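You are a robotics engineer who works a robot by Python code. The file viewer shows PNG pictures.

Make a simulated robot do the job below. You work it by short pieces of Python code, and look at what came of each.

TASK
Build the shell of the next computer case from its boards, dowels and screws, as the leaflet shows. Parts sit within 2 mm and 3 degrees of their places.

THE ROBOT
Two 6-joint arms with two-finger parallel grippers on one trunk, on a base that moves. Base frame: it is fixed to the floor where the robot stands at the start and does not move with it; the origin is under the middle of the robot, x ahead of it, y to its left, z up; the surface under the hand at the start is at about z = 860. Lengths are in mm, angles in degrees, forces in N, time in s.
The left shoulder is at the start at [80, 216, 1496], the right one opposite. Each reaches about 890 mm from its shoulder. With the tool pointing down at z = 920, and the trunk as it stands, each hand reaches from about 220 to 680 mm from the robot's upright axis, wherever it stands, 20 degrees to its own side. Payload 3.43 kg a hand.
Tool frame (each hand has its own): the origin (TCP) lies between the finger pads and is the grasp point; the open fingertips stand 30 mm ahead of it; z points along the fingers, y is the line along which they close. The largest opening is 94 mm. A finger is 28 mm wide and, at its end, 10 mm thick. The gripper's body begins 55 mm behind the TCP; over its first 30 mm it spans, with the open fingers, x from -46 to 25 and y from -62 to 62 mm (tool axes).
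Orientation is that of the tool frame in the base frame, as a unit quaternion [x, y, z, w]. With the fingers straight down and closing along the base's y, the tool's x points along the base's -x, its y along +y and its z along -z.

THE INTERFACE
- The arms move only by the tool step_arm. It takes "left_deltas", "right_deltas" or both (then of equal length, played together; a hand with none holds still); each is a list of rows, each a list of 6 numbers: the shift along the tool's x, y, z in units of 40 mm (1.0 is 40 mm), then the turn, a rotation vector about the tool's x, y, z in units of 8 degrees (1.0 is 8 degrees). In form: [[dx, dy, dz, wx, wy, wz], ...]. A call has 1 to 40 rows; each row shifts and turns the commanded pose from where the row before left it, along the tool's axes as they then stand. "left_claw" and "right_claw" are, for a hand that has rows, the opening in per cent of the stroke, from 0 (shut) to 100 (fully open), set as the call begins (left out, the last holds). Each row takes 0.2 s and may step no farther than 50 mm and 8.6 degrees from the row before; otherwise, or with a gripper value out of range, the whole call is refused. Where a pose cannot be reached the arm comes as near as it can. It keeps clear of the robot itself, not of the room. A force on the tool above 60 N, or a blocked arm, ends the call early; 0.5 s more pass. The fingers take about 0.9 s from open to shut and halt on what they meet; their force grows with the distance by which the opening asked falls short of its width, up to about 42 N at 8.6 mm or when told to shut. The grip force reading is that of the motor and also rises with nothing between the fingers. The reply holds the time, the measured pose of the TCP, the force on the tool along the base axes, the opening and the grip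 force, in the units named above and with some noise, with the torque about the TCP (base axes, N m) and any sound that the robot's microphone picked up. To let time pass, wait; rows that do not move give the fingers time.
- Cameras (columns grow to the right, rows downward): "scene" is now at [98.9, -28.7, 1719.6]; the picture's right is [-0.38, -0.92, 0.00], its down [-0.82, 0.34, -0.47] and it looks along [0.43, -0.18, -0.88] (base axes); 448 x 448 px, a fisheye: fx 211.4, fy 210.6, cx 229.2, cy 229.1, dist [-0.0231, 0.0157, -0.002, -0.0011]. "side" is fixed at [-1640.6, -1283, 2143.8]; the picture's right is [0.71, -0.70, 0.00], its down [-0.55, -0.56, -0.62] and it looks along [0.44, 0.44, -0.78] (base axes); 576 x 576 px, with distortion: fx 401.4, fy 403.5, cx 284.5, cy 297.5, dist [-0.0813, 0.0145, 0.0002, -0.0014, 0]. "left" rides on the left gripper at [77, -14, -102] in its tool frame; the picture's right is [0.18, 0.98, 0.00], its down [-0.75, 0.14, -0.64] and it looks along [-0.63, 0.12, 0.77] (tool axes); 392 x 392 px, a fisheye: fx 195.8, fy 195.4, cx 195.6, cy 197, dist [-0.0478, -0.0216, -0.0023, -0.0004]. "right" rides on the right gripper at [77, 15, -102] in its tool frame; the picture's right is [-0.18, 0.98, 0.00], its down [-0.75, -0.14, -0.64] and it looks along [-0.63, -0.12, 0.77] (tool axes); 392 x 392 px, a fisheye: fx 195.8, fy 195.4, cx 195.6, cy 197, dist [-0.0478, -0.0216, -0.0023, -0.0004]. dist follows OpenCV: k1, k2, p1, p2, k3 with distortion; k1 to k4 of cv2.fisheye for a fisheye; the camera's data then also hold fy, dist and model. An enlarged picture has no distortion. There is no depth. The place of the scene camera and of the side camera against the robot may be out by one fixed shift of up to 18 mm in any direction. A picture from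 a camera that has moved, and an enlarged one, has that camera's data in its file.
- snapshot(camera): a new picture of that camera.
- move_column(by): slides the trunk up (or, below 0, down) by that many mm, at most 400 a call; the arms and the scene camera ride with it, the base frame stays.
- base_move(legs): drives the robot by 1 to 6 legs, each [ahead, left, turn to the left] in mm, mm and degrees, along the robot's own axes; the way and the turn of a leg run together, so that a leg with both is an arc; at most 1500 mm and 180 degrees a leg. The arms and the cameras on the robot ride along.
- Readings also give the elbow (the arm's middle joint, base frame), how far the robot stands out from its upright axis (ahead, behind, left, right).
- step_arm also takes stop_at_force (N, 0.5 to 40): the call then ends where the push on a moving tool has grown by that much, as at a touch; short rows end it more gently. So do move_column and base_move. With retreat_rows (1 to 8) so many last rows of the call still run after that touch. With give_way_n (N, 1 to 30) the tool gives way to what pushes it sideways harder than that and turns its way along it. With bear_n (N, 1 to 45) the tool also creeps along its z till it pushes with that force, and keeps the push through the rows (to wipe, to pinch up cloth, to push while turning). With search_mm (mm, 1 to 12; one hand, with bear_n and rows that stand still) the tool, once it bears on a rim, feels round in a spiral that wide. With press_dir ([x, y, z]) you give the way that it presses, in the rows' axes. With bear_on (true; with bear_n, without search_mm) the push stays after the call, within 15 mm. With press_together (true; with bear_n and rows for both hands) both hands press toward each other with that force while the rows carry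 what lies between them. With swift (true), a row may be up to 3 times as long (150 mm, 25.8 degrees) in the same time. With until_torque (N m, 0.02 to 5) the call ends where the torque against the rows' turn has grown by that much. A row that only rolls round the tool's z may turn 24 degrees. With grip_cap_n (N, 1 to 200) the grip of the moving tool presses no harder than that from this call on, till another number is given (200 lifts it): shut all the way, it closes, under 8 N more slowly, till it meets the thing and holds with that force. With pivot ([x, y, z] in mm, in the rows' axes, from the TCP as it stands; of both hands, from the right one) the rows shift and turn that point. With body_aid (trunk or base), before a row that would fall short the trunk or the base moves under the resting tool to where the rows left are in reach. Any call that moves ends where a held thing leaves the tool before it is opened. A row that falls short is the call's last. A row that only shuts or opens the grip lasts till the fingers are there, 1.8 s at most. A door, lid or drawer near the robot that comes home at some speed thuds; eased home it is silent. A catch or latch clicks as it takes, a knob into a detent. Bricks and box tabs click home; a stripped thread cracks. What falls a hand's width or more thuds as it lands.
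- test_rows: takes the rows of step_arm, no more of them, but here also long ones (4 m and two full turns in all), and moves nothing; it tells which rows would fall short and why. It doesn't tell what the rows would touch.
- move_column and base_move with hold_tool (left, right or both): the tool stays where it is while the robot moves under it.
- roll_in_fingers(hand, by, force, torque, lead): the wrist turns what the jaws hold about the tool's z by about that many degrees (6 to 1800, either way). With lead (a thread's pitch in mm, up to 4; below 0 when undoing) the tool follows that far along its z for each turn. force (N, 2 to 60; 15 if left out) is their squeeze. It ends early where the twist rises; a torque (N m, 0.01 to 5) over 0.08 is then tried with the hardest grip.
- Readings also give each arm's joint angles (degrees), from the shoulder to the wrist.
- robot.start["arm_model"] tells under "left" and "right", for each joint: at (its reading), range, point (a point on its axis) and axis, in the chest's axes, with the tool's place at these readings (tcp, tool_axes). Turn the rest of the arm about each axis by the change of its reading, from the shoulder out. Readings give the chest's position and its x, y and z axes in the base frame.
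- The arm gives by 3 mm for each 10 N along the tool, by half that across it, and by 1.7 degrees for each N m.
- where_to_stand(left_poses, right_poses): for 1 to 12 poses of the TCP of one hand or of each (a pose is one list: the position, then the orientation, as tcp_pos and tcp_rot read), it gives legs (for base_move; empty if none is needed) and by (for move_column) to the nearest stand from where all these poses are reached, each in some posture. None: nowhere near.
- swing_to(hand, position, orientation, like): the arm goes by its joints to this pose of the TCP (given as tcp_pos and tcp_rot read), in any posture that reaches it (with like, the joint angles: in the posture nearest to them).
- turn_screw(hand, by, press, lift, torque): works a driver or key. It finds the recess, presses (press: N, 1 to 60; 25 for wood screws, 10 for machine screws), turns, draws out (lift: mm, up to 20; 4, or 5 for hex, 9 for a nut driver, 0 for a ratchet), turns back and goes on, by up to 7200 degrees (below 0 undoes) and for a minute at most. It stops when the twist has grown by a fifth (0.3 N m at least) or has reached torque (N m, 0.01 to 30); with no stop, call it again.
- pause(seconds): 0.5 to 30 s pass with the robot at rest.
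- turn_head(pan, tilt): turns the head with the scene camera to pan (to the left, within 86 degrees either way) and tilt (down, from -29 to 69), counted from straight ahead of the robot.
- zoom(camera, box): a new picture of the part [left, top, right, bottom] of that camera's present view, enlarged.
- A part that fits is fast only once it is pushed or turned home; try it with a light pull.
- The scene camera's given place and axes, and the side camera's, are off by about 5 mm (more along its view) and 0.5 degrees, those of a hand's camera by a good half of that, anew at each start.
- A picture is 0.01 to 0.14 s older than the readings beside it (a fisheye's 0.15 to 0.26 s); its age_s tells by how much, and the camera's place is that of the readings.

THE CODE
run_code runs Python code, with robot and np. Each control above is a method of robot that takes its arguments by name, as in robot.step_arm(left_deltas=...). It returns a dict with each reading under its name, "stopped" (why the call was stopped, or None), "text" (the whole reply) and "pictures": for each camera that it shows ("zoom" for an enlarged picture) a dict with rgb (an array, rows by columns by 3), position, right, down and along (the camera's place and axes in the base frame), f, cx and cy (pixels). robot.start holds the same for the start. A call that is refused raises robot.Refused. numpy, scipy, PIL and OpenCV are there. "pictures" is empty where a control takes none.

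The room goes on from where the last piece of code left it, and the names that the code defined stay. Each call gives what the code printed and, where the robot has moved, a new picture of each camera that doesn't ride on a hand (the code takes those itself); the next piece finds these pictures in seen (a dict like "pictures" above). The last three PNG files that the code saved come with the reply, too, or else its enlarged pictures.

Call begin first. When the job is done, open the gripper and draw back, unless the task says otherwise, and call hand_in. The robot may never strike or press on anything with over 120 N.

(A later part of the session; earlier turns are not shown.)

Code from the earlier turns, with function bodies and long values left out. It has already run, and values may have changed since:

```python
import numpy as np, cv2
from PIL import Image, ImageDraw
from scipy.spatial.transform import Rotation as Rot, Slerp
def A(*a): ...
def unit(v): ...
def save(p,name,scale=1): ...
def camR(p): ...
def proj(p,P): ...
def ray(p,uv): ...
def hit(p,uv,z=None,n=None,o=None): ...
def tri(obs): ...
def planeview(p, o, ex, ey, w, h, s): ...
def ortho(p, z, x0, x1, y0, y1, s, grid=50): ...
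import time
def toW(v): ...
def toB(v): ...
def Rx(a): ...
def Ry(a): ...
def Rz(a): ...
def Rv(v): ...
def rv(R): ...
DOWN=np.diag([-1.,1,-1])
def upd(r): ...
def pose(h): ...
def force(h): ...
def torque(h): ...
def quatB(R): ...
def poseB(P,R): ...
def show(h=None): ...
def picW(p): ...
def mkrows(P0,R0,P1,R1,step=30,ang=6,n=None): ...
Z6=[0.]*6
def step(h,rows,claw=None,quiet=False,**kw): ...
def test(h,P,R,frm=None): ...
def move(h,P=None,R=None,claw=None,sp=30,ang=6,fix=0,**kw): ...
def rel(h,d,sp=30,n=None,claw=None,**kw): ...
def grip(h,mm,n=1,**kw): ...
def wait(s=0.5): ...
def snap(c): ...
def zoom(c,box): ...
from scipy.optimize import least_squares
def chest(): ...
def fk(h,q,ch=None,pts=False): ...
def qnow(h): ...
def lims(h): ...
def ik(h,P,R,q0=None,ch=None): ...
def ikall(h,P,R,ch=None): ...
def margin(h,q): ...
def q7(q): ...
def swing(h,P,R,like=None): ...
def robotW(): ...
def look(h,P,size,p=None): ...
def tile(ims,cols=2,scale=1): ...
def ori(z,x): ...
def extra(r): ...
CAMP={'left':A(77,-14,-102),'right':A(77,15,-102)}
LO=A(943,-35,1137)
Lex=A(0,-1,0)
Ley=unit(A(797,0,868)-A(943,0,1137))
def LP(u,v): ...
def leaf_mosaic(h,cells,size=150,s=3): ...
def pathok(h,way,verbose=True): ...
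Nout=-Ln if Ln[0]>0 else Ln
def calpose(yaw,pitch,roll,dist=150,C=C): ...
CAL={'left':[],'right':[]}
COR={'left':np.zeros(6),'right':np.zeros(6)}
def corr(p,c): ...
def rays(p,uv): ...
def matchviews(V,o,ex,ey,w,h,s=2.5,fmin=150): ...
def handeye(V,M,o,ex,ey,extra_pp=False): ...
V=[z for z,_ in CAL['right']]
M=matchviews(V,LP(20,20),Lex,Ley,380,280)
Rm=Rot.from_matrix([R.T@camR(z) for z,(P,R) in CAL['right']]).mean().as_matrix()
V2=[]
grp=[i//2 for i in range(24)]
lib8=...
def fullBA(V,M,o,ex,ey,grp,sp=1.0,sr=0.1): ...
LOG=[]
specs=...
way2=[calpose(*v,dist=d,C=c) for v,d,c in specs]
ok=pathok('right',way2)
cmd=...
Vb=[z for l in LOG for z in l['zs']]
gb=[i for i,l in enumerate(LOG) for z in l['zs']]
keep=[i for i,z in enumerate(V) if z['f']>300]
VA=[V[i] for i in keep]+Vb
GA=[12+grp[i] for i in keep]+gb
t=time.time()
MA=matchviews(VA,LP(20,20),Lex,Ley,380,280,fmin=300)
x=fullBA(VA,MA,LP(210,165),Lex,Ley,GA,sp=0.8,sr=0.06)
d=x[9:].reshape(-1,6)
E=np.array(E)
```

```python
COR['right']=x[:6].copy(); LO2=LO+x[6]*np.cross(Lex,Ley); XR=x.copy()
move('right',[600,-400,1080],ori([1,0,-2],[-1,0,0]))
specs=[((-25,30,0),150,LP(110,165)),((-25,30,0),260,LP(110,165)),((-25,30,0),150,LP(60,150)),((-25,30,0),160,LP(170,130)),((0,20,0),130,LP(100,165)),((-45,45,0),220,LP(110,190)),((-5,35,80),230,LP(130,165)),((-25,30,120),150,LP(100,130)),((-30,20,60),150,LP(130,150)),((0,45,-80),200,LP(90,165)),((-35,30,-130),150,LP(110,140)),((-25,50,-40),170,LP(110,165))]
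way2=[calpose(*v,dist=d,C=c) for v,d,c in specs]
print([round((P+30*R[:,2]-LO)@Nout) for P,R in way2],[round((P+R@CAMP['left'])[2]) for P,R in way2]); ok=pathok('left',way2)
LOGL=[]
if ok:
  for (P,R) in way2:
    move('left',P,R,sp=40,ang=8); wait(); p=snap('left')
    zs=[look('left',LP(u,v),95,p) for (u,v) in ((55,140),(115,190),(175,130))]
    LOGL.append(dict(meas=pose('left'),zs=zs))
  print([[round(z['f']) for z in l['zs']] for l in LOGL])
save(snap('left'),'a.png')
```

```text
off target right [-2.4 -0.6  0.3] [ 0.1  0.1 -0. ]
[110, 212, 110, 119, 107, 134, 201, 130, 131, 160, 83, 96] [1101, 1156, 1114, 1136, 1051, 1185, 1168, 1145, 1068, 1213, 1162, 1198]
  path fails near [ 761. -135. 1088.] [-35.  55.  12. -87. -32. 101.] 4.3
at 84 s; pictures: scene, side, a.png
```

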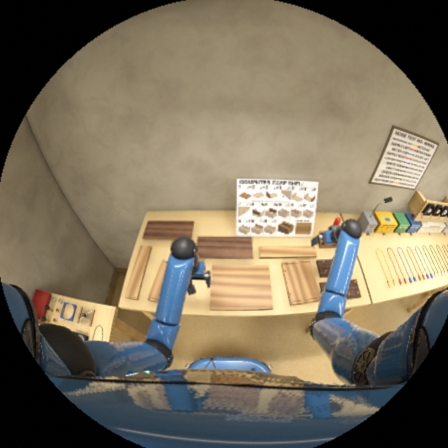

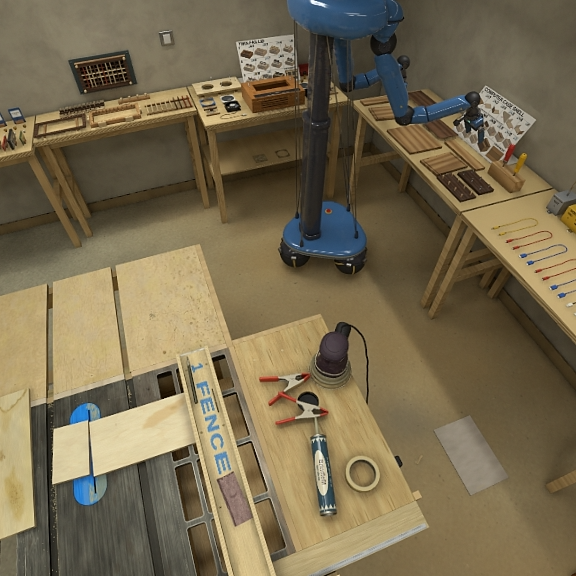

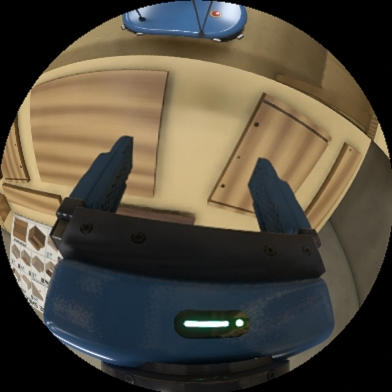

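```python
specs=[((-25,30,0),150,LP(110,165)),((-25,30,0),260,LP(110,165)),((-25,30,0),150,LP(60,150)),((-30,30,0),160,LP(160,130)),((-5,20,0),170,LP(70,165)),((-45,45,0),220,LP(110,190)),((-10,35,70),230,LP(100,165)),((-30,30,110),160,LP(90,130)),((-30,20,60),160,LP(130,150)),((-5,40,-80),220,LP(70,165)),((-35,30,-130),160,LP(110,140)),((-30,45,-40),180,LP(100,165))]
way2=[calpose(*v,dist=d,C=c) for v,d,c in specs]
print([round((P+30*R[:,2]-LO)@Nout) for P,R in way2],[round((P+R@CAMP['left'])[2]) for P,R in way2]); ok=pathok('left',way2)
LOGL=[]
if ok:
  for (P,R) in way2:
    move('left',P,R,sp=40,ang=8); wait(); p=snap('left')
    zs=[look('left',LP(u,v),95,p) for (u,v) in ((55,140),(115,190),(175,130))]
    LOGL.append(dict(meas=pose('left'),zs=zs))
  print([[round(z['f']) for z in l['zs']] for l in LOGL])
save(snap('left'),'a.png')
```

```text
[110, 212, 110, 115, 146, 134, 202, 140, 140, 180, 92, 106] [1101, 1156, 1114, 1137, 1065, 1185, 1165, 1146, 1072, 1207, 1167, 1189]
  path ok, margin 5, end [-18.  50.  46.  11. -52.  34.]
  off target left [-1.4 -1.7 -3.7] [-0.2 -0.1  0.1]
  off target left [ 1.6  2.4 -0.5] [ 0.2  0.1 -0.4]
  off target left [-4.2 -1.3  0.6] [ 0.1 -0.   0.2]
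  off target left [-1.1 -3.4  1.4] [ 0.2 -0.2  0.1]
  off target left [-1.7  2.4 -0.6] [0.2 0.  0.2]
  off target left [-2.5  0.8 -1.1] [ 0.1  0.1 -0. ]
[[646, 467, 746], [853, 686, 948], [618, 376, 650], [394, 188, 624], [752, 438, 656], [759, 725, 1023], [549, 751, 1158], [442, 806, 1034], [189, 386, 860], [782, 497, 91], [702, 732, 388], [779, 531, 516]]
at 114 s; pictures: scene, side, a.png
```

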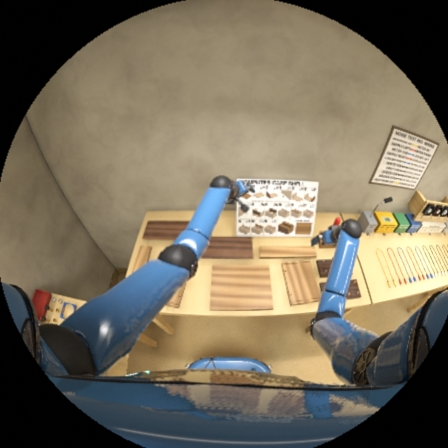

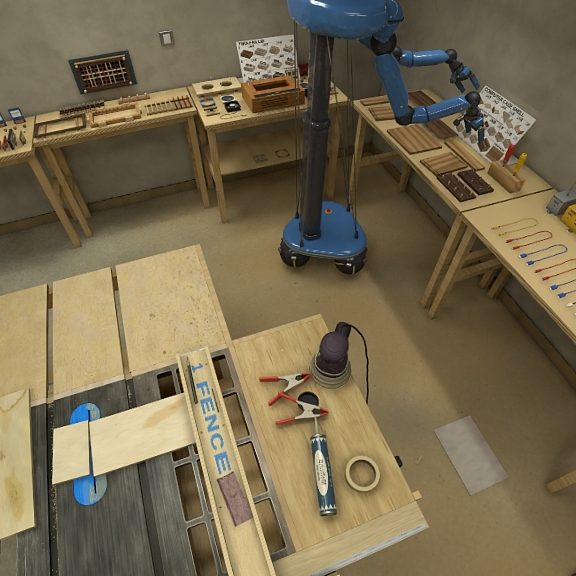

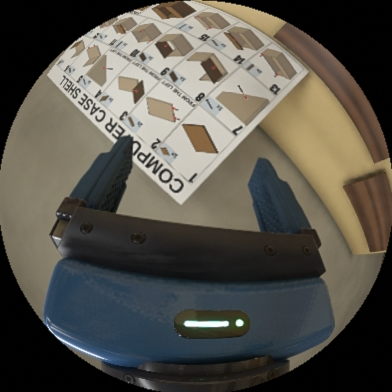

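```python
t=time.time()
VV=[];GG=[];HH=[]
def avgpose(z,meas,h):
    P,R=meas; q=dict(z); q['position']=(z['position']+P+R@CAMP[h])/2; return q
g=0
for h,L in (('right',LOG),('left',LOGL),('right',[dict(meas=CAL['right'][i][1],zs=[CAL['right'][i][0],CAL['right'][i+1][0]]) for i in range(0,24,2)])):
    for l in L:
        for z in l['zs']:
            if z['f']>300: VV.append(avgpose(z,l['meas'],h)); GG.append(g); HH.append(0 if h=='right' else 1)
        g+=1
MM=matchviews(VV,LP(0,20),Lex,Ley,380,280,fmin=300)
rng=np.random.default_rng(0)
ia=[];ib=[];ra=[];rb=[]
for a,b,ua,ub in MM:
    k=rng.permutation(len(ua))[:4]
    f=lambda z,uv: np.c_[(uv[:,0]-z['cx'])/z['f'],(uv[:,1]-z['cy'])/z['f'],np.ones(len(uv))]
    ia+=[a]*len(k); ib+=[b]*len(k); ra.append(f(VV[a],ua[k])); rb.append(f(VV[b],ub[k]))
ia=np.array(ia);ib=np.array(ib);ra=np.vstack(ra);rb=np.vstack(rb);GG=np.array(GG);HH=np.array(HH)
R0=np.array([camR(z) for z in VV]); P0=np.array([z['position'] for z in VV]); n0=np.cross(Lex,Ley); o=LP(210,165)
def res(x):
    c=x[:12].reshape(2,6)[HH]+x[15:].reshape(-1,6)[GG]
    Pp=P0+np.einsum('nij,nj->ni',R0,c[:,:3]); Rr=R0@Rot.from_rotvec(np.radians(c[:,3:])).as_matrix()
    n=unit(n0+x[13]*Lex+x[14]*Ley); oo=o+x[12]*n0
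    def H(i,r):
        d=np.einsum('nij,nj->ni',Rr[i],r); v=d*(((oo-Pp[i])@n)/(d@n))[:,None]; return Pp[i]+v,np.linalg.norm(v,axis=1)
    (ha,da),(hb,db)=H(ia,ra),H(ib,rb); e=(ha-hb)/((da+db)/500)[:,None]/0.3
    return np.concatenate([e@Lex,e@Ley,(x[15:].reshape(-1,6)/A(.6,.6,.6,.05,.05,.05)).ravel(),(x[:12].reshape(2,6)/A(2.5,2.5,3,.4,.4,.4)).ravel()])
s=least_squares(res,np.zeros(15+6*g),loss='soft_l1',f_scale=2,max_nfev=15)
sd=np.sqrt(np.diag(np.linalg.inv(s.jac.T@s.jac)))
print(len(ia),np.median(np.abs(s.fun[:2*len(ia)]))*.3,time.time()-t); print(s.x[:12].reshape(2,6)); print(sd[:12].reshape(2,6)); print(s.x[12:15], s.x[15:].reshape(-1,6).std(0))
```

```text
7580 0.03666413864158858 42.63772678375244
[[-0.18 -1.18  1.44  0.23 -0.09 -0.13]
 [ 0.    2.73  4.76 -0.14  0.19  0.15]]
[[0.17 0.45 0.56 0.02 0.03 0.04]
 [0.22 0.51 0.63 0.03 0.04 0.04]]
[ 1.67 -0.    0.03] [0.42 0.5  0.52 0.05 0.07 0.12]
at 114 s; pictures: none, as the robot has not moved
```

```python
COR['right']=s.x[:6].copy(); COR['left']=s.x[6:12].copy()
TM={};RM={}
for h,L in (('right',LOG+[dict(meas=m,zs=[z]) for z,m in CAL['right'][::2]]),('left',LOGL)):
    TM[h]=np.mean([l['meas'][1].T@(l['zs'][0]['position']-l['meas'][0]) for l in L],0)
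    RM[h]=Rot.from_matrix([l['meas'][1].T@camR(l['zs'][0]) for l in L]).mean().as_matrix()
print(TM)
import pickle; pickle.dump((COR,TM,RM),open('cal.pkl','wb'))
lib9 = r'''
CMD={'left':None,'right':None}
def fixpic(c,p):
    p=picW(p)
    if c in CAMP:
        P,R=pose(c); Rc=camR(p)@RM[c].T; U,_,Vt=np.linalg.svd(Rc); Rc=U@Vt
        if np.linalg.norm(p['position']-Rc@TM[c]-P)>5: print('  (picture and reading disagree)'); P=p['position']-Rc@TM[c]
        tcp=(P+p['position']-Rc@TM[c])/2
        p['position']=tcp+Rc@(TM[c]+CAMP[c])/2
        p=corr(p,COR[c]); p['tcp']=tcp; p['R']=Rc
    return p
def snap(c): return fixpic(c,robot.snapshot(camera=c)['pictures'][c])
def zoom(c,box): return fixpic(c,robot.zoom(camera=c,box=[float(b) for b in box])['pictures']['zoom'])
def intool(p):
    q=dict(p); q['position']=p['R'].T@(p['position']-p['tcp'])
    for k in ('right','down','along'): q[k]=p['R'].T@p[k]
    return q
def applyrows(c,rows):
    P,R=c
    for r in rows:
        P=P+R@(np.array(r[:3])*40); R=R@Rv(np.array(r[3:])*8)
    return P,R
def cmd(h):
    return CMD[h] if CMD[h] is not None else pose(h)
def step(h,rows,claw=None,quiet=False,**kw):
    a={h+'_deltas':rows}
    if claw is not None: a[h+'_claw']=float(claw)
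    c=applyrows(cmd(h),rows)
    r=upd(robot.step_arm(**a,**kw))
    e=extra(r)
    CMD[h]=c
    if r['stopped'] or 'out of reach' in e or any(k in kw for k in ('bear_n','give_way_n','pivot','search_mm','body_aid')): CMD[h]=None
    if (r['stopped'] or e) and not quiet: print('  [',r['stopped'],'|',e,']')
    return r
def move(h,P=None,R=None,claw=None,sp=30,ang=6,tail=0,**kw):
    P0,R0=cmd(h)
    P=P0 if P is None else np.array(P,float); R=R0 if R is None else R
    rows=mkrows(P0,R0,P,R,sp,ang)+[Z6]*tail
    for i in range(0,len(rows),40):
        r=step(h,rows[i:i+40],claw,**kw)
        if r['stopped'] or 'out of reach' in r['text']: return r
    P0,R0=pose(h)
    if np.linalg.norm(P-P0)>3.5 or np.linalg.norm(rv(R0.T@R))>1.2: print('  off target',h,(P0-P).round(1),rv(R0@R.T).round(1))
    return r
def rel(h,d,sp=30,n=None,claw=None,tail=0,**kw):
    P0,R0=cmd(h); return step(h,mkrows(P0,R0,P0+np.array(d,float),R0,sp,n=n)+[Z6]*tail,claw,**kw)
def resync(h): CMD[h]=None
def swing(h,P,R,like=None):
    kw={} if like is None else {'like':q7(like)}
    r=upd(robot.swing_to(hand=h,position=[float(x) for x in toB(P)],orientation=quatB(R),**kw))
    CMD[h]=None
    if r['stopped'] or extra(r): print('  [',r['stopped'],extra(r),']')
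    return r
def drive(a,l,t=0,**kw):
    r=upd(robot.base_move(legs=[[float(a),float(l),float(t)]],**kw)); CMD['left']=CMD['right']=None
    print('  base',np.round(robotW(),1),r['stopped'],extra(r)); return r
def column(by,**kw):
    r=upd(robot.move_column(by=float(by),**kw)); CMD['left']=CMD['right']=None
    print('  chest',chest()[0],r['stopped'],extra(r)); return r
def mosaic(h,o,ex,ey,w,hh,s=4,cell=80):
    p=snap(h); nx=int(np.ceil(w/cell)); ny=int(np.ceil(hh/cell)); o=np.array(o,float); ex=np.array(ex,float); ey=np.array(ey,float)
    out=np.zeros((int(hh*s),int(w*s),3),np.uint8); N=p['rgb'].shape[0]
    xs=np.linspace(0,out.shape[1],nx+1).astype(int); ys=np.linspace(0,out.shape[0],ny+1).astype(int)
    for i in range(nx):
        for j in range(ny):
            oo=o+ex*xs[i]/s+ey*ys[j]/s; cw=(xs[i+1]-xs[i])/s; ch=(ys[j+1]-ys[j])/s
            uv=proj(p,[oo,oo+ex*cw,oo+ey*ch,oo+ex*cw+ey*ch]); lo=uv.min(0)-2; hi=uv.max(0)+2
            lo=np.clip(lo,0,N-12); hi=np.clip(hi,lo+10,N)
            try: z=zoom(h,[lo[0],lo[1],hi[0],hi[1]])
            except Exception as e: z=p
            if z['f']<200: z=p
            im=planeview(z,oo,ex,ey,cw+.01/s,ch+.01/s,s); im0=planeview(p,oo,ex,ey,cw+.01/s,ch+.01/s,s)
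            m=im.max(2)==0; im[m]=im0[m]
            out[ys[j]:ys[j+1],xs[i]:xs[i+1]]=im
    return out
def topmos(h,z,x0,x1,y0,y1,s=4,cell=80,grid=20):
    im=mosaic(h,A(x1,y1,z),A(0,-1,0),A(-1,0,0),y1-y0,x1-x0,s,cell)
    return gridtop(im,x0,x1,y0,y1,s,grid)
def gridtop(im,x0,x1,y0,y1,s,grid):
    im=Image.fromarray(im); d=ImageDraw.Draw(im); col=(0,255,255)
    if grid:
        for x in np.arange(np.ceil(x0/grid)*grid,x1,grid):
            v=(x1-x)*s; d.text((1,v-5),'%d'%x,fill=col)
            for y in np.arange(np.ceil(y0/grid)*grid,y1,grid):
                u=(y1-y)*s; d.line([(u-2,v),(u+2,v)],fill=col); d.line([(u,v-2),(u,v+2)],fill=col)
        for y in np.arange(np.ceil(y0/grid)*grid,y1,grid):
            u=(y1-y)*s; d.text((u-10,2),'%d'%y,fill=col)
    return np.array(im)
'''
open('lib9.py','w').write(lib9); exec(lib9)
move('left',[620,100,1120],ori([1,0,-1],[-1,0,0]))
move('left',[560,250,1030],DOWN,tail=2); show('left')
pL1=snap('left')
im=topmos('left',876,390,660,160,380,s=4); save(im,'a.png')
```

```text
{'right': array([  77.41,   14.77, -102.01]), 'left': array([  77.21,  -14.28, -101.75])}
left P [ 558.9  252.4 1031.2] x [-1.     0.001  0.   ] z [ 0.  0. -1.] F [-0.7  0.   0.5] T [ 0.02 -0.    0.  ] w 94.0 g 0.0 q [   4   21   87    0 -108   -4]
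at 118 s; pictures: scene, side, a.png
```

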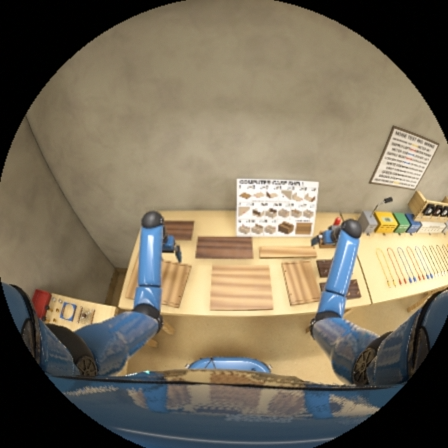

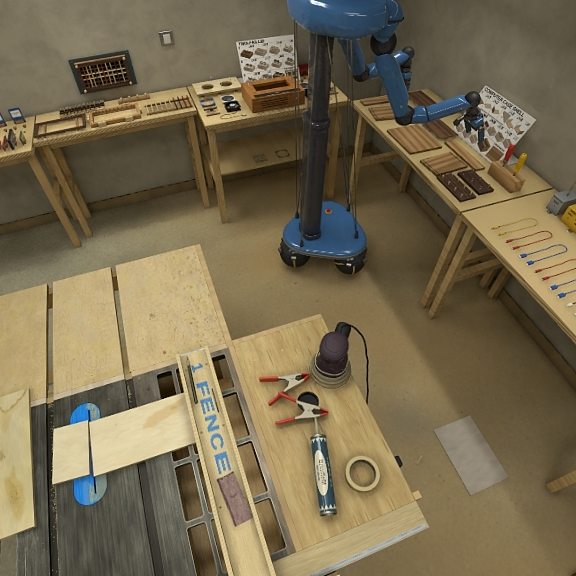

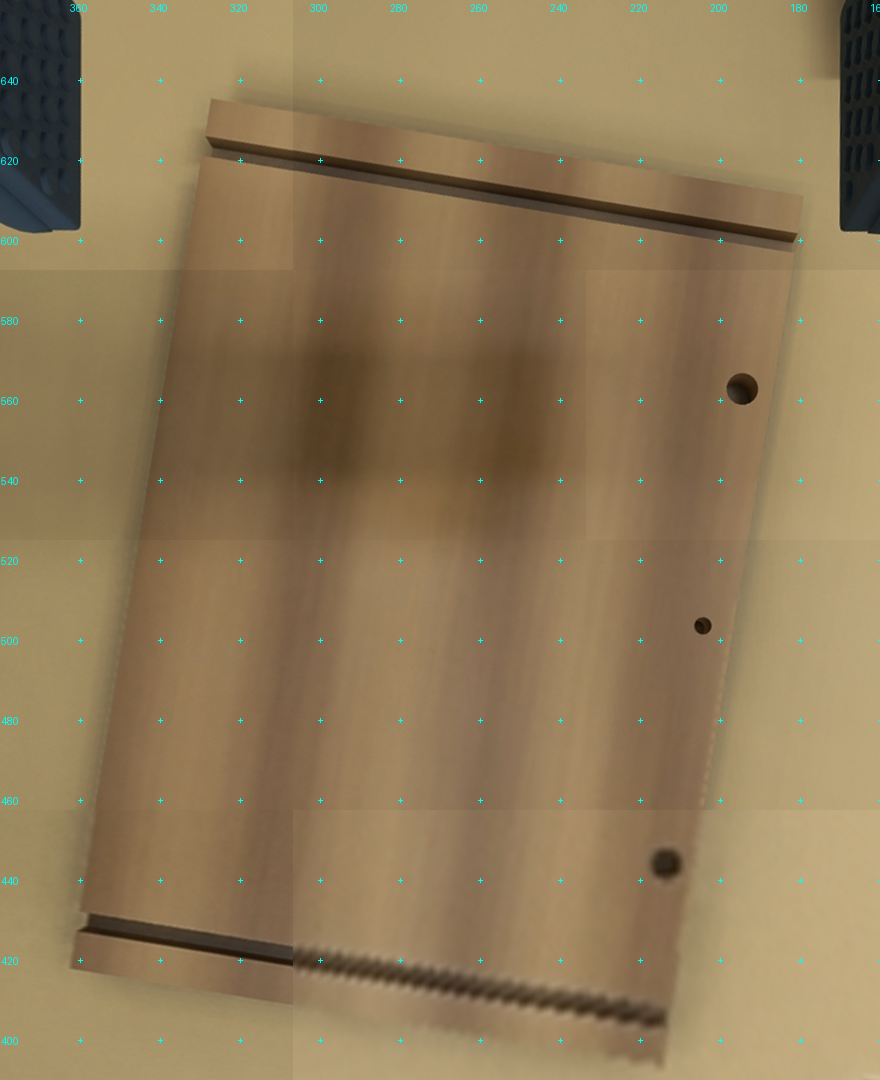

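```python
move('left',[600,440,1030],DOWN,tail=2)
im1=topmos('left',876,410,740,390,500,s=3); 
pp=snap('left')
z1=look('left',[520,345,868],240,pp); z2=look('left',[830,330,868],330,pp)
save(im1,'a.png'); save(tile([z1,z2],2,1.6),'b.png')
move('left',[740,330,1030],ori([0.35,0,-1],[-1,0,0]),tail=2); show('left')
im2=topmos('left',876,750,930,180,500,s=3.5); save(im2,'c.png')
```

```text
off target left [-1.5  0.4  3.4] [0.2 0.  0.1]
left P [ 738.5  330.4 1033.4] x [-0.944 -0.    -0.33 ] z [ 0.33   0.003 -0.944] F [ 0.2 -0.5  0.9] T [-0.    0.03  0.01] w 94.0 g 0.2 q [ 11  46  43   4 -70 -12]
at 122 s; pictures: scene, side, a.png, b.png, c.png
```

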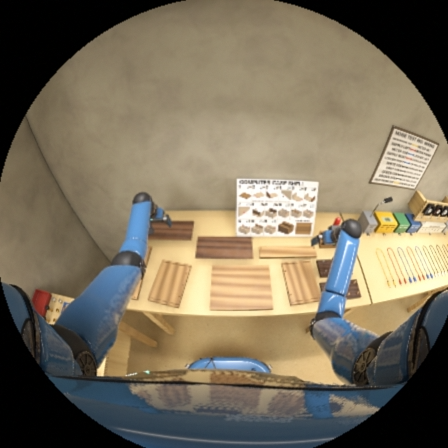

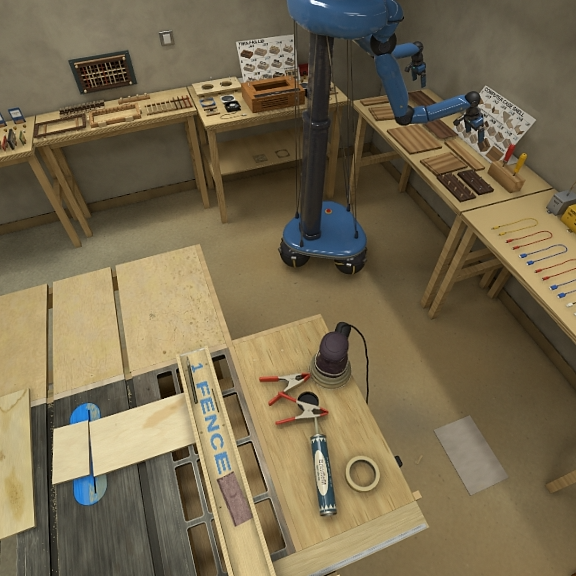

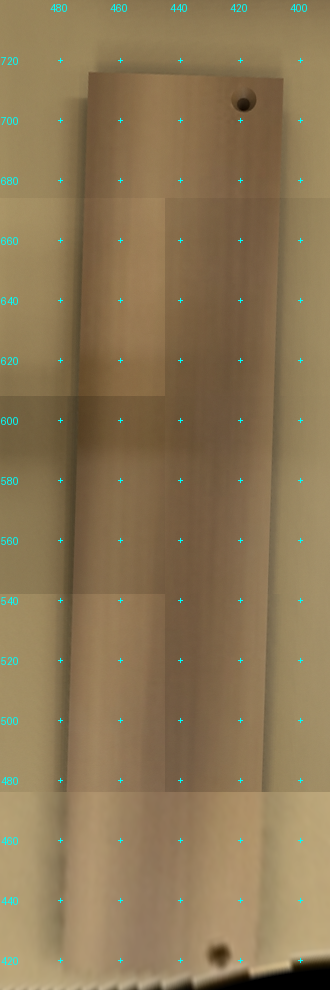

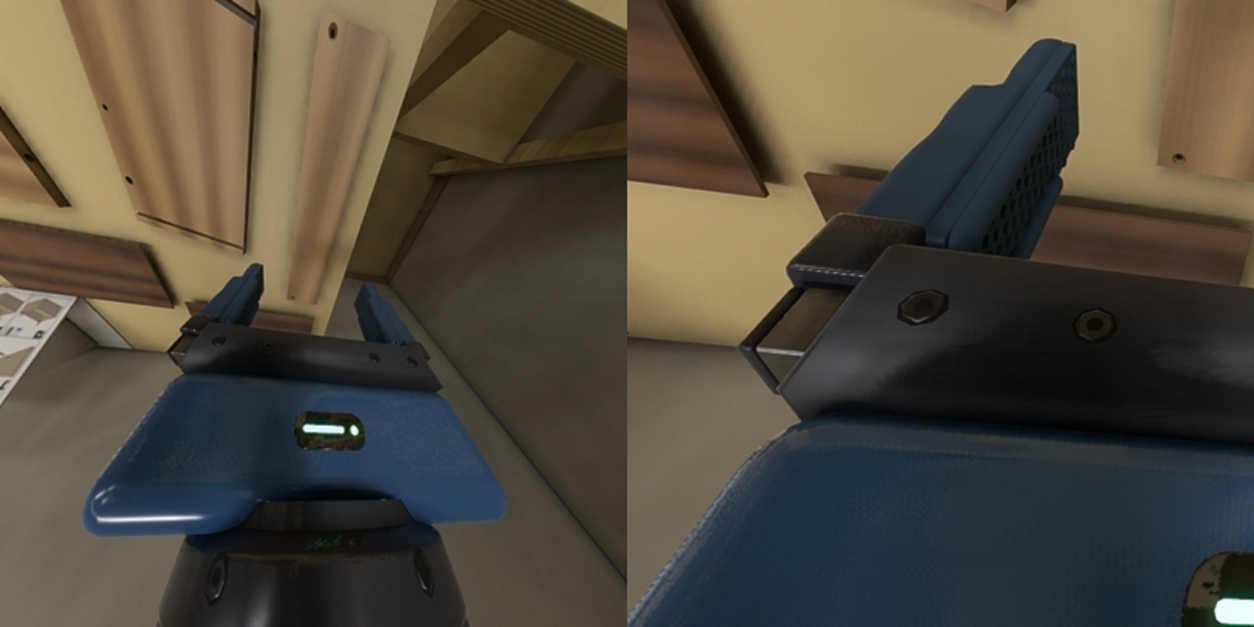

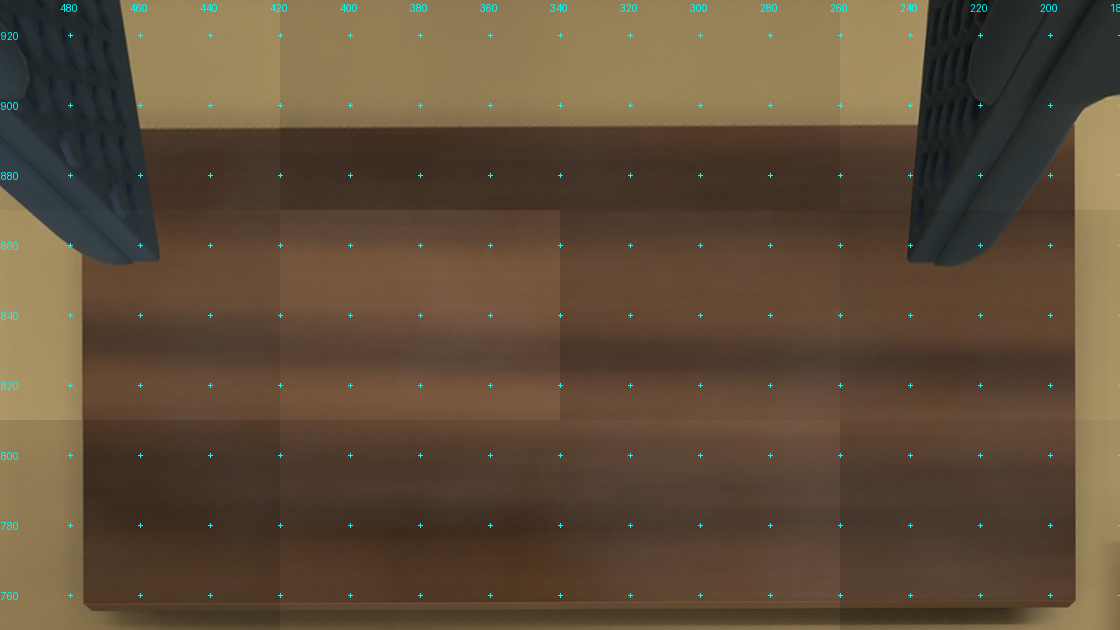

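```python
pP1=snap('left'); zP1=look('left',[758,200,878],60,pP1)
move('left',[700,60,1030],ori([0.15,0,-1],[-1,0,0]),tail=2)
pP2=snap('left'); zP2=look('left',[758,200,878],60,pP2)
im2=topmos('left',876,630,810,-140,190,s=3); save(im2,'a.png')
move('left',[560,-50,1070],DOWN,tail=2)
im3=topmos('left',876,385,635,-205,105,s=3.2,cell=65); save(im3,'b.png')
save(tile([zP1,zP2],2,1.4),'c.png')
```

```text
at 127 s; pictures: scene, side, a.png, b.png, c.png
```

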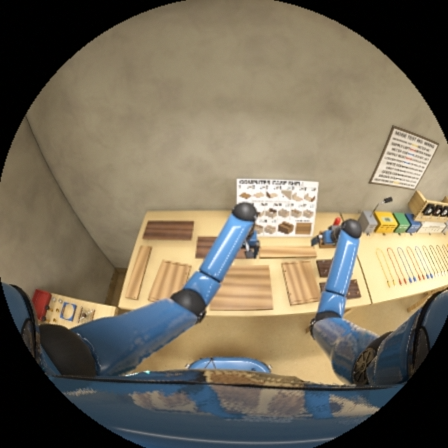

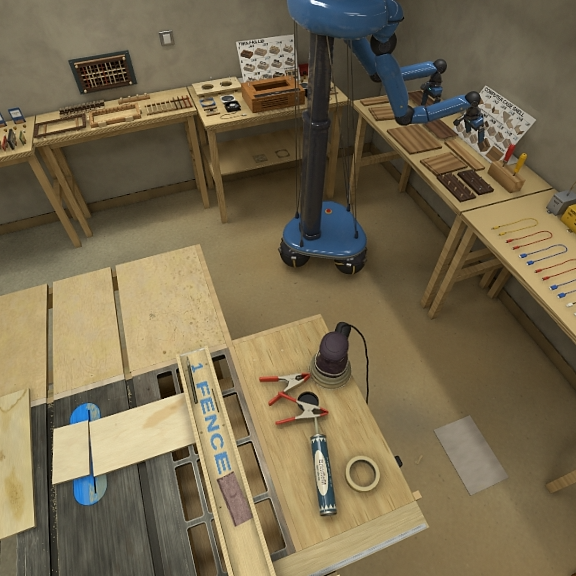

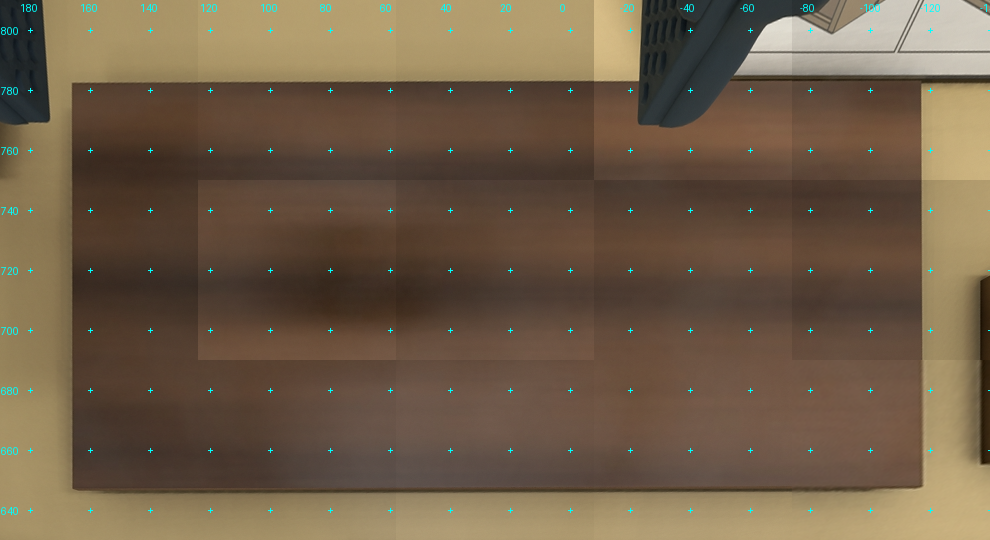

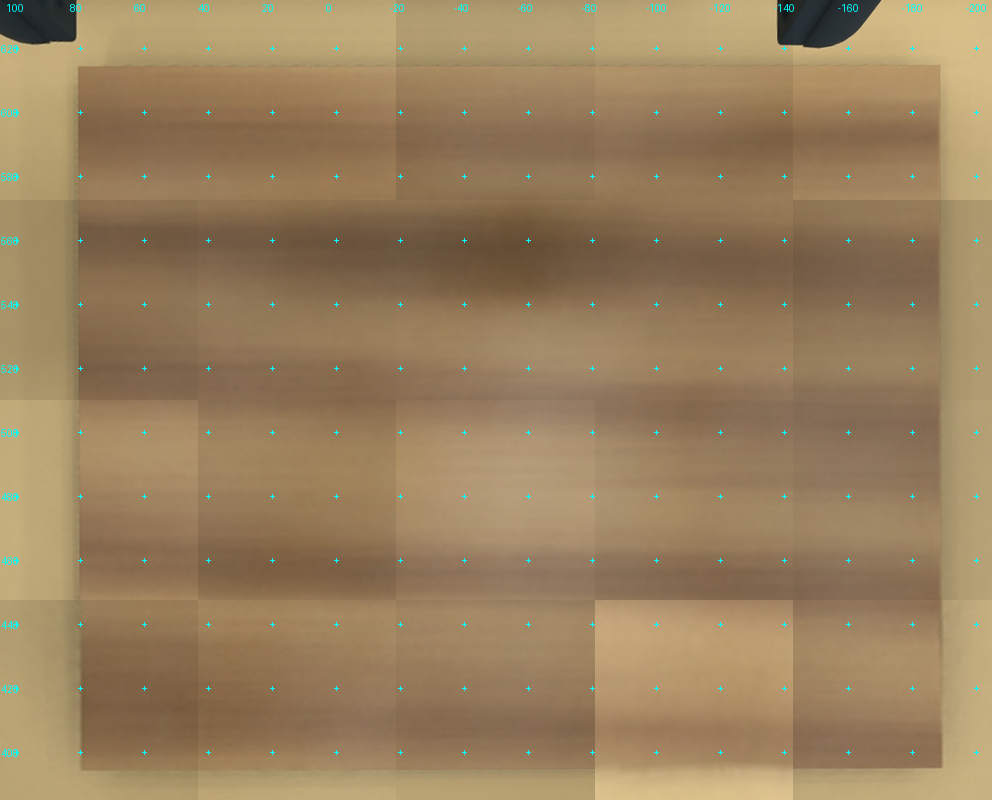

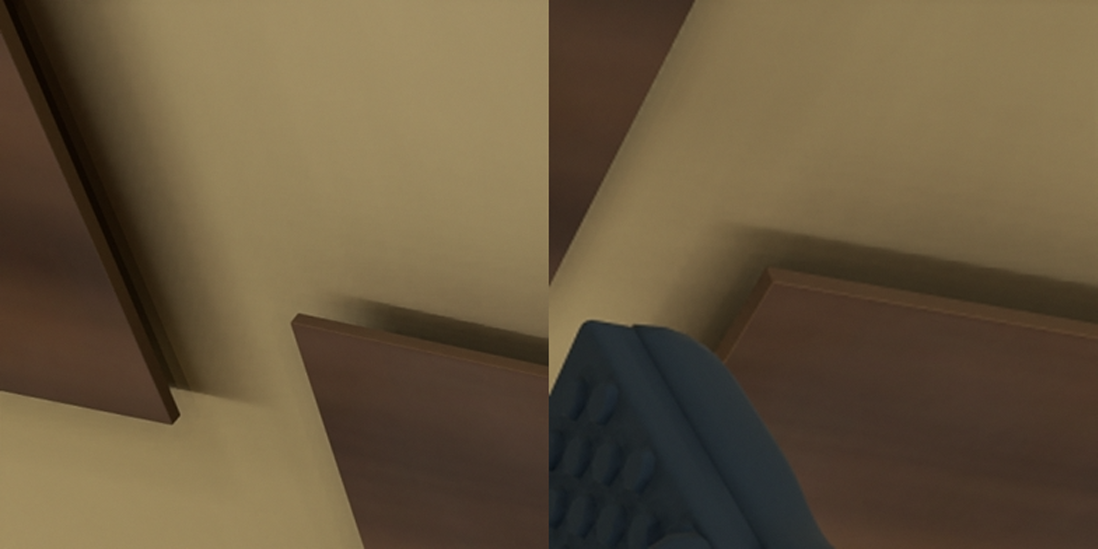

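```python
X,e=tri([(zP1,((299)/1.4,314/1.4)),(zP2,((769-549)/1.4,267/1.4))]); print('corner lower',X,e)
X,e=tri([(zP1,((292)/1.4,323/1.4)),(zP2,((774-549)/1.4,281/1.4))]); print('corner upper',X,e)
R=ori([1,0,-0.25],[0,0,-1]); P=A(560,130,965)
print(P+R@CAMP['left'])
if pathok('left',[(A(560,130,1050),R),(P,R)]):
    move('left',[560,130,1050],R); move('left',P,R,tail=2); show('left')
    p=snap('left'); save(p,'a.png',2)
    zs=[look('left',Q,sz,p) for Q,sz in (([648,130,868],110),([648,-60,868],150),([760,250,868],150),([760,420,868],150),([540,80,868],70),([620,250,868],150))]
    save(tile([z['rgb'][::-1,::-1] for z in zs],3),'b.png')
```

```text
corner lower [756.6  195.1  875.96] [0.21 0.21]
corner upper [756.74 194.98 879.14] [0.23 0.23]
[442.37 116.   915.04]
  path ok, margin 13, end [-17.  -7.  82. -90. -16.  94.]
  off target left [-2.   1.6  3. ] [ 0.   0.1 -0. ]
left P [558.  131.6 968. ] x [-0.244  0.    -0.97 ] z [ 0.97  -0.    -0.244] F [0.1 1.  1.1] T [-0.02  0.    0.  ] w 94.0 g 0.1 q [-17  -7  83 -88 -16  93]
at 131 s; pictures: scene, side, a.png, b.png
```

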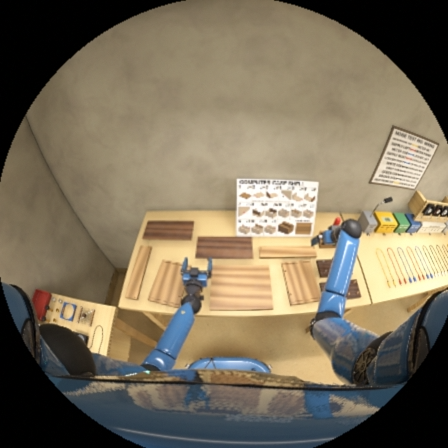

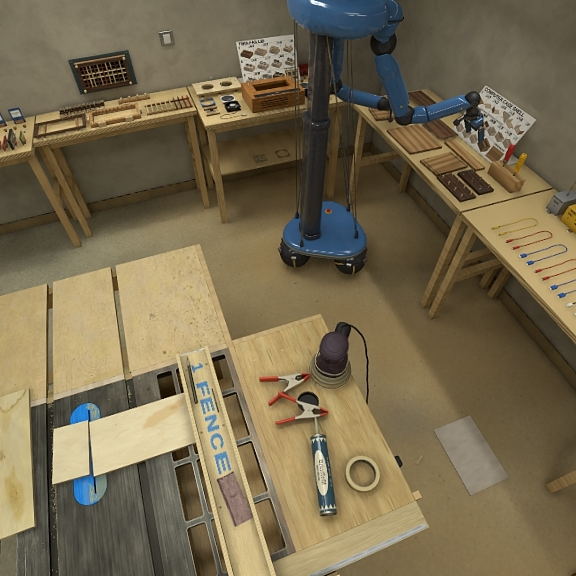

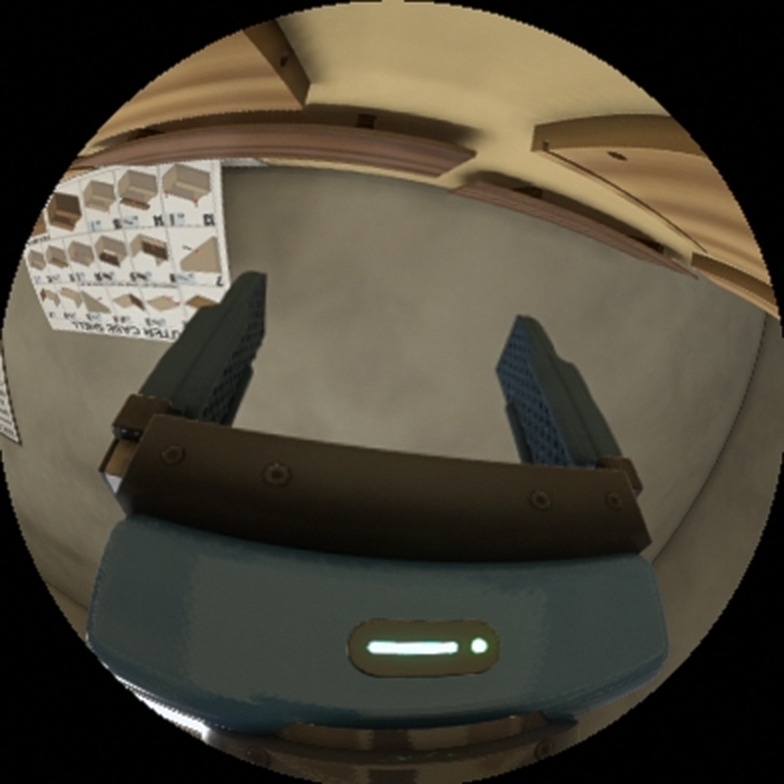

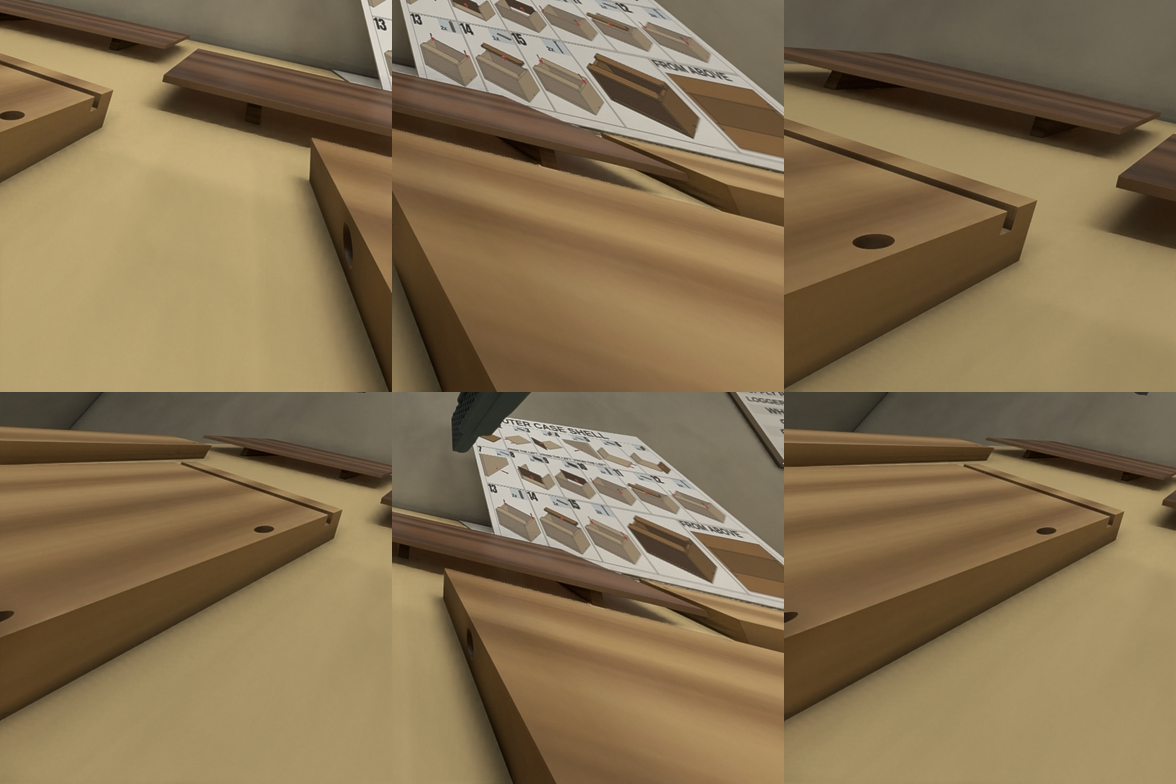

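```python
zlow=zs
move('left',[560,130,1030],R); move('left',[520,150,1000],ori([0.1,-0.5,-1],[-0.5,1,0]),tail=2); show('left')
im=mosaic('left',A(620,80.5,882),A(-1,0,0),A(0,0,-1),230,28,s=5,cell=40); 
move('left',[500,260,1010],DOWN)
move('right',[585,-330,1040],DOWN,tail=2); show('right')
im1=topmos('right',876,390,650,-430,-230,s=4,cell=65); save(im1,'b.png')
move('right',[700,-290,1040],DOWN,tail=2)
im2=topmos('right',876,640,740,-460,-120,s=3.4,cell=65); save(tile([im,im2],1),'a.png')
```

```text
left P [ 519.   150.3 1002.5] x [-0.455  0.78  -0.43 ] z [ 0.087 -0.442 -0.893] F [ 0.3 -0.5  0.2] T [ 0.02 -0.02 -0.03] w 94.0 g 0.0 q [  3  11  93  27 -99 -60]
right P [ 586.2 -330.3 1039.9] x [-1.    -0.003  0.003] z [-0.003 -0.007 -1.   ] F [-0.2 -0.2  0.6] T [0.02 0.01 0.02] w 94.0 g 0.0 q [  13   28   78    0 -106  -13]
at 142 s; pictures: scene, side, b.png, a.png
```

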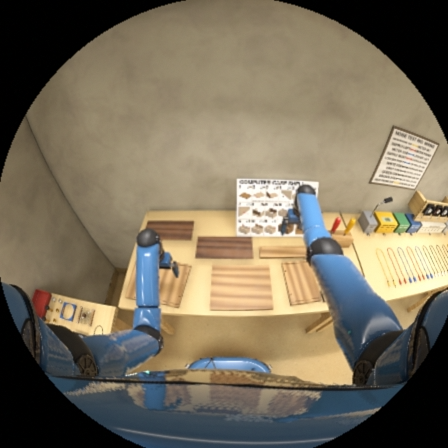

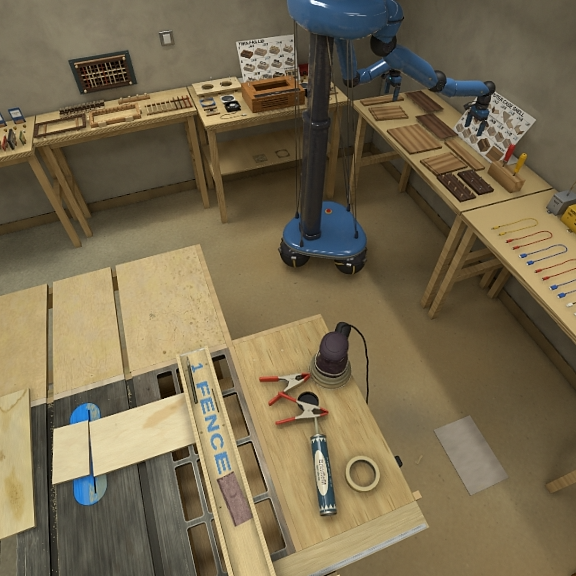

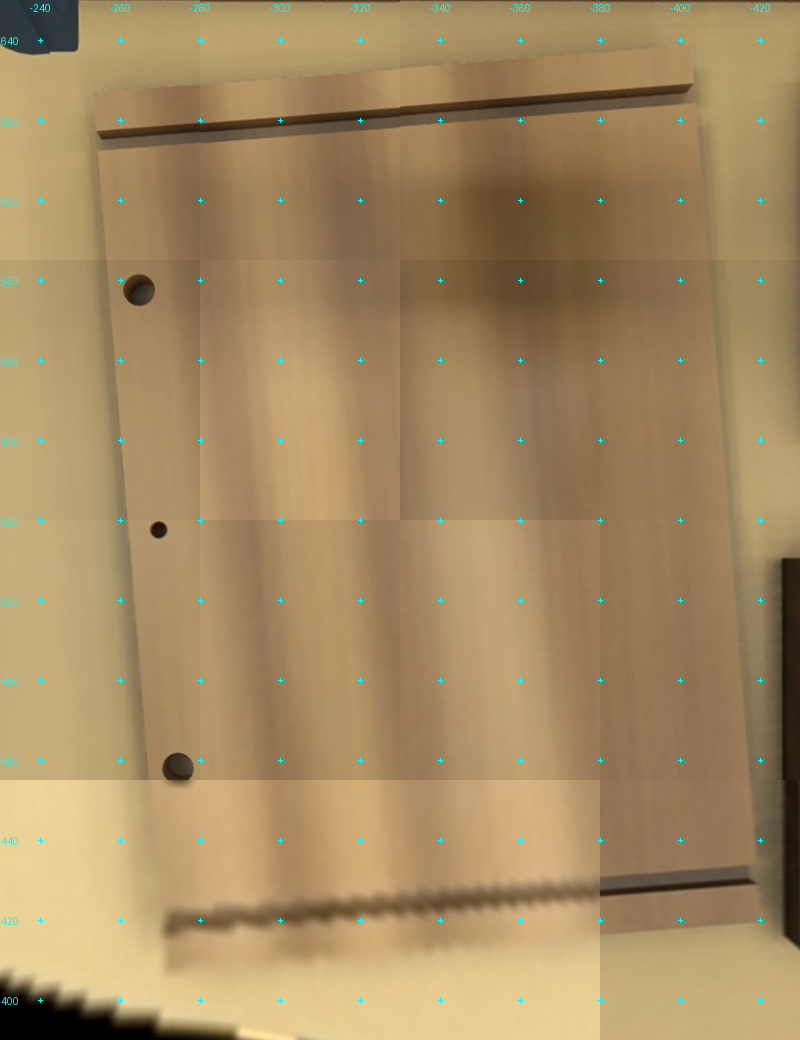

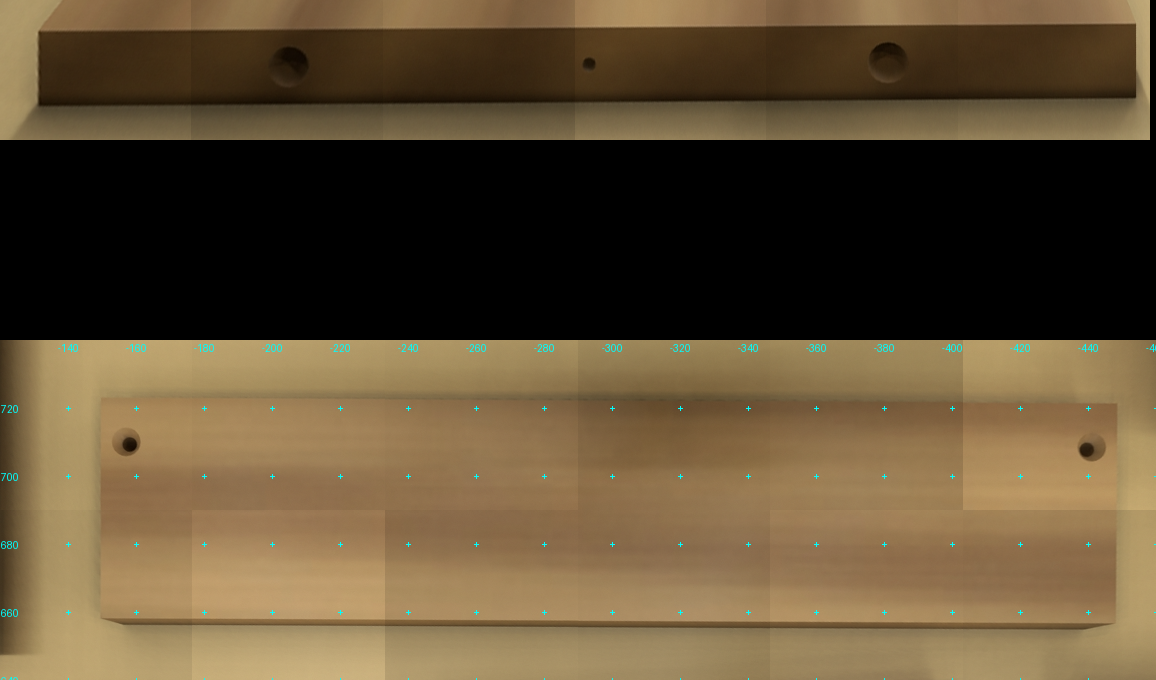

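```python
move('right',[560,-520,1000],DOWN,tail=2); show('right')
pT1=snap('right')
imT=topmos('right',876,405,650,-650,-410,s=3.6,cell=62); save(imT,'a.png')
Rs=ori([0.8,-0.15,-0.6],[-1,0,-1]); P=A(620,-540,1000)
if pathok('right',[(P,Rs)]):
    move('right',P,Rs,tail=2); show('right'); p=snap('right'); save(p,'b.png',2)
    zs=[look('right',Q,sz,p) for Q,sz in (([570,-475,885],45),([620,-470,885],45),([760,-530,1000],170),([760,-610,1000],170))]
    save(tile([z['rgb'][::-1,::-1] for z in zs],2,1.3),'c.png')
```

```text
right P [ 560.1 -520.4 1001.7] x [-1.    -0.003  0.003] z [-0.003 -0.007 -1.   ] F [-0.9 -0.4 -0.1] T [ 0.03  0.01 -0.01] w 94.0 g 0.1 q [ 32  37  55   0 -92 -32]
  path ok, margin 29, end [ 38.  21.  68.  33. -43. -50.]
right P [ 620.4 -541.2 1000.9] x [-0.605 -0.023 -0.796] z [ 0.79  -0.148 -0.595] F [-0.4  0.5 -0.1] T [0.   0.01 0.01] w 94.0 g 0.0 q [ 38  21  67  33 -43 -50]
at 147 s; pictures: scene, side, a.png, b.png, c.png
```

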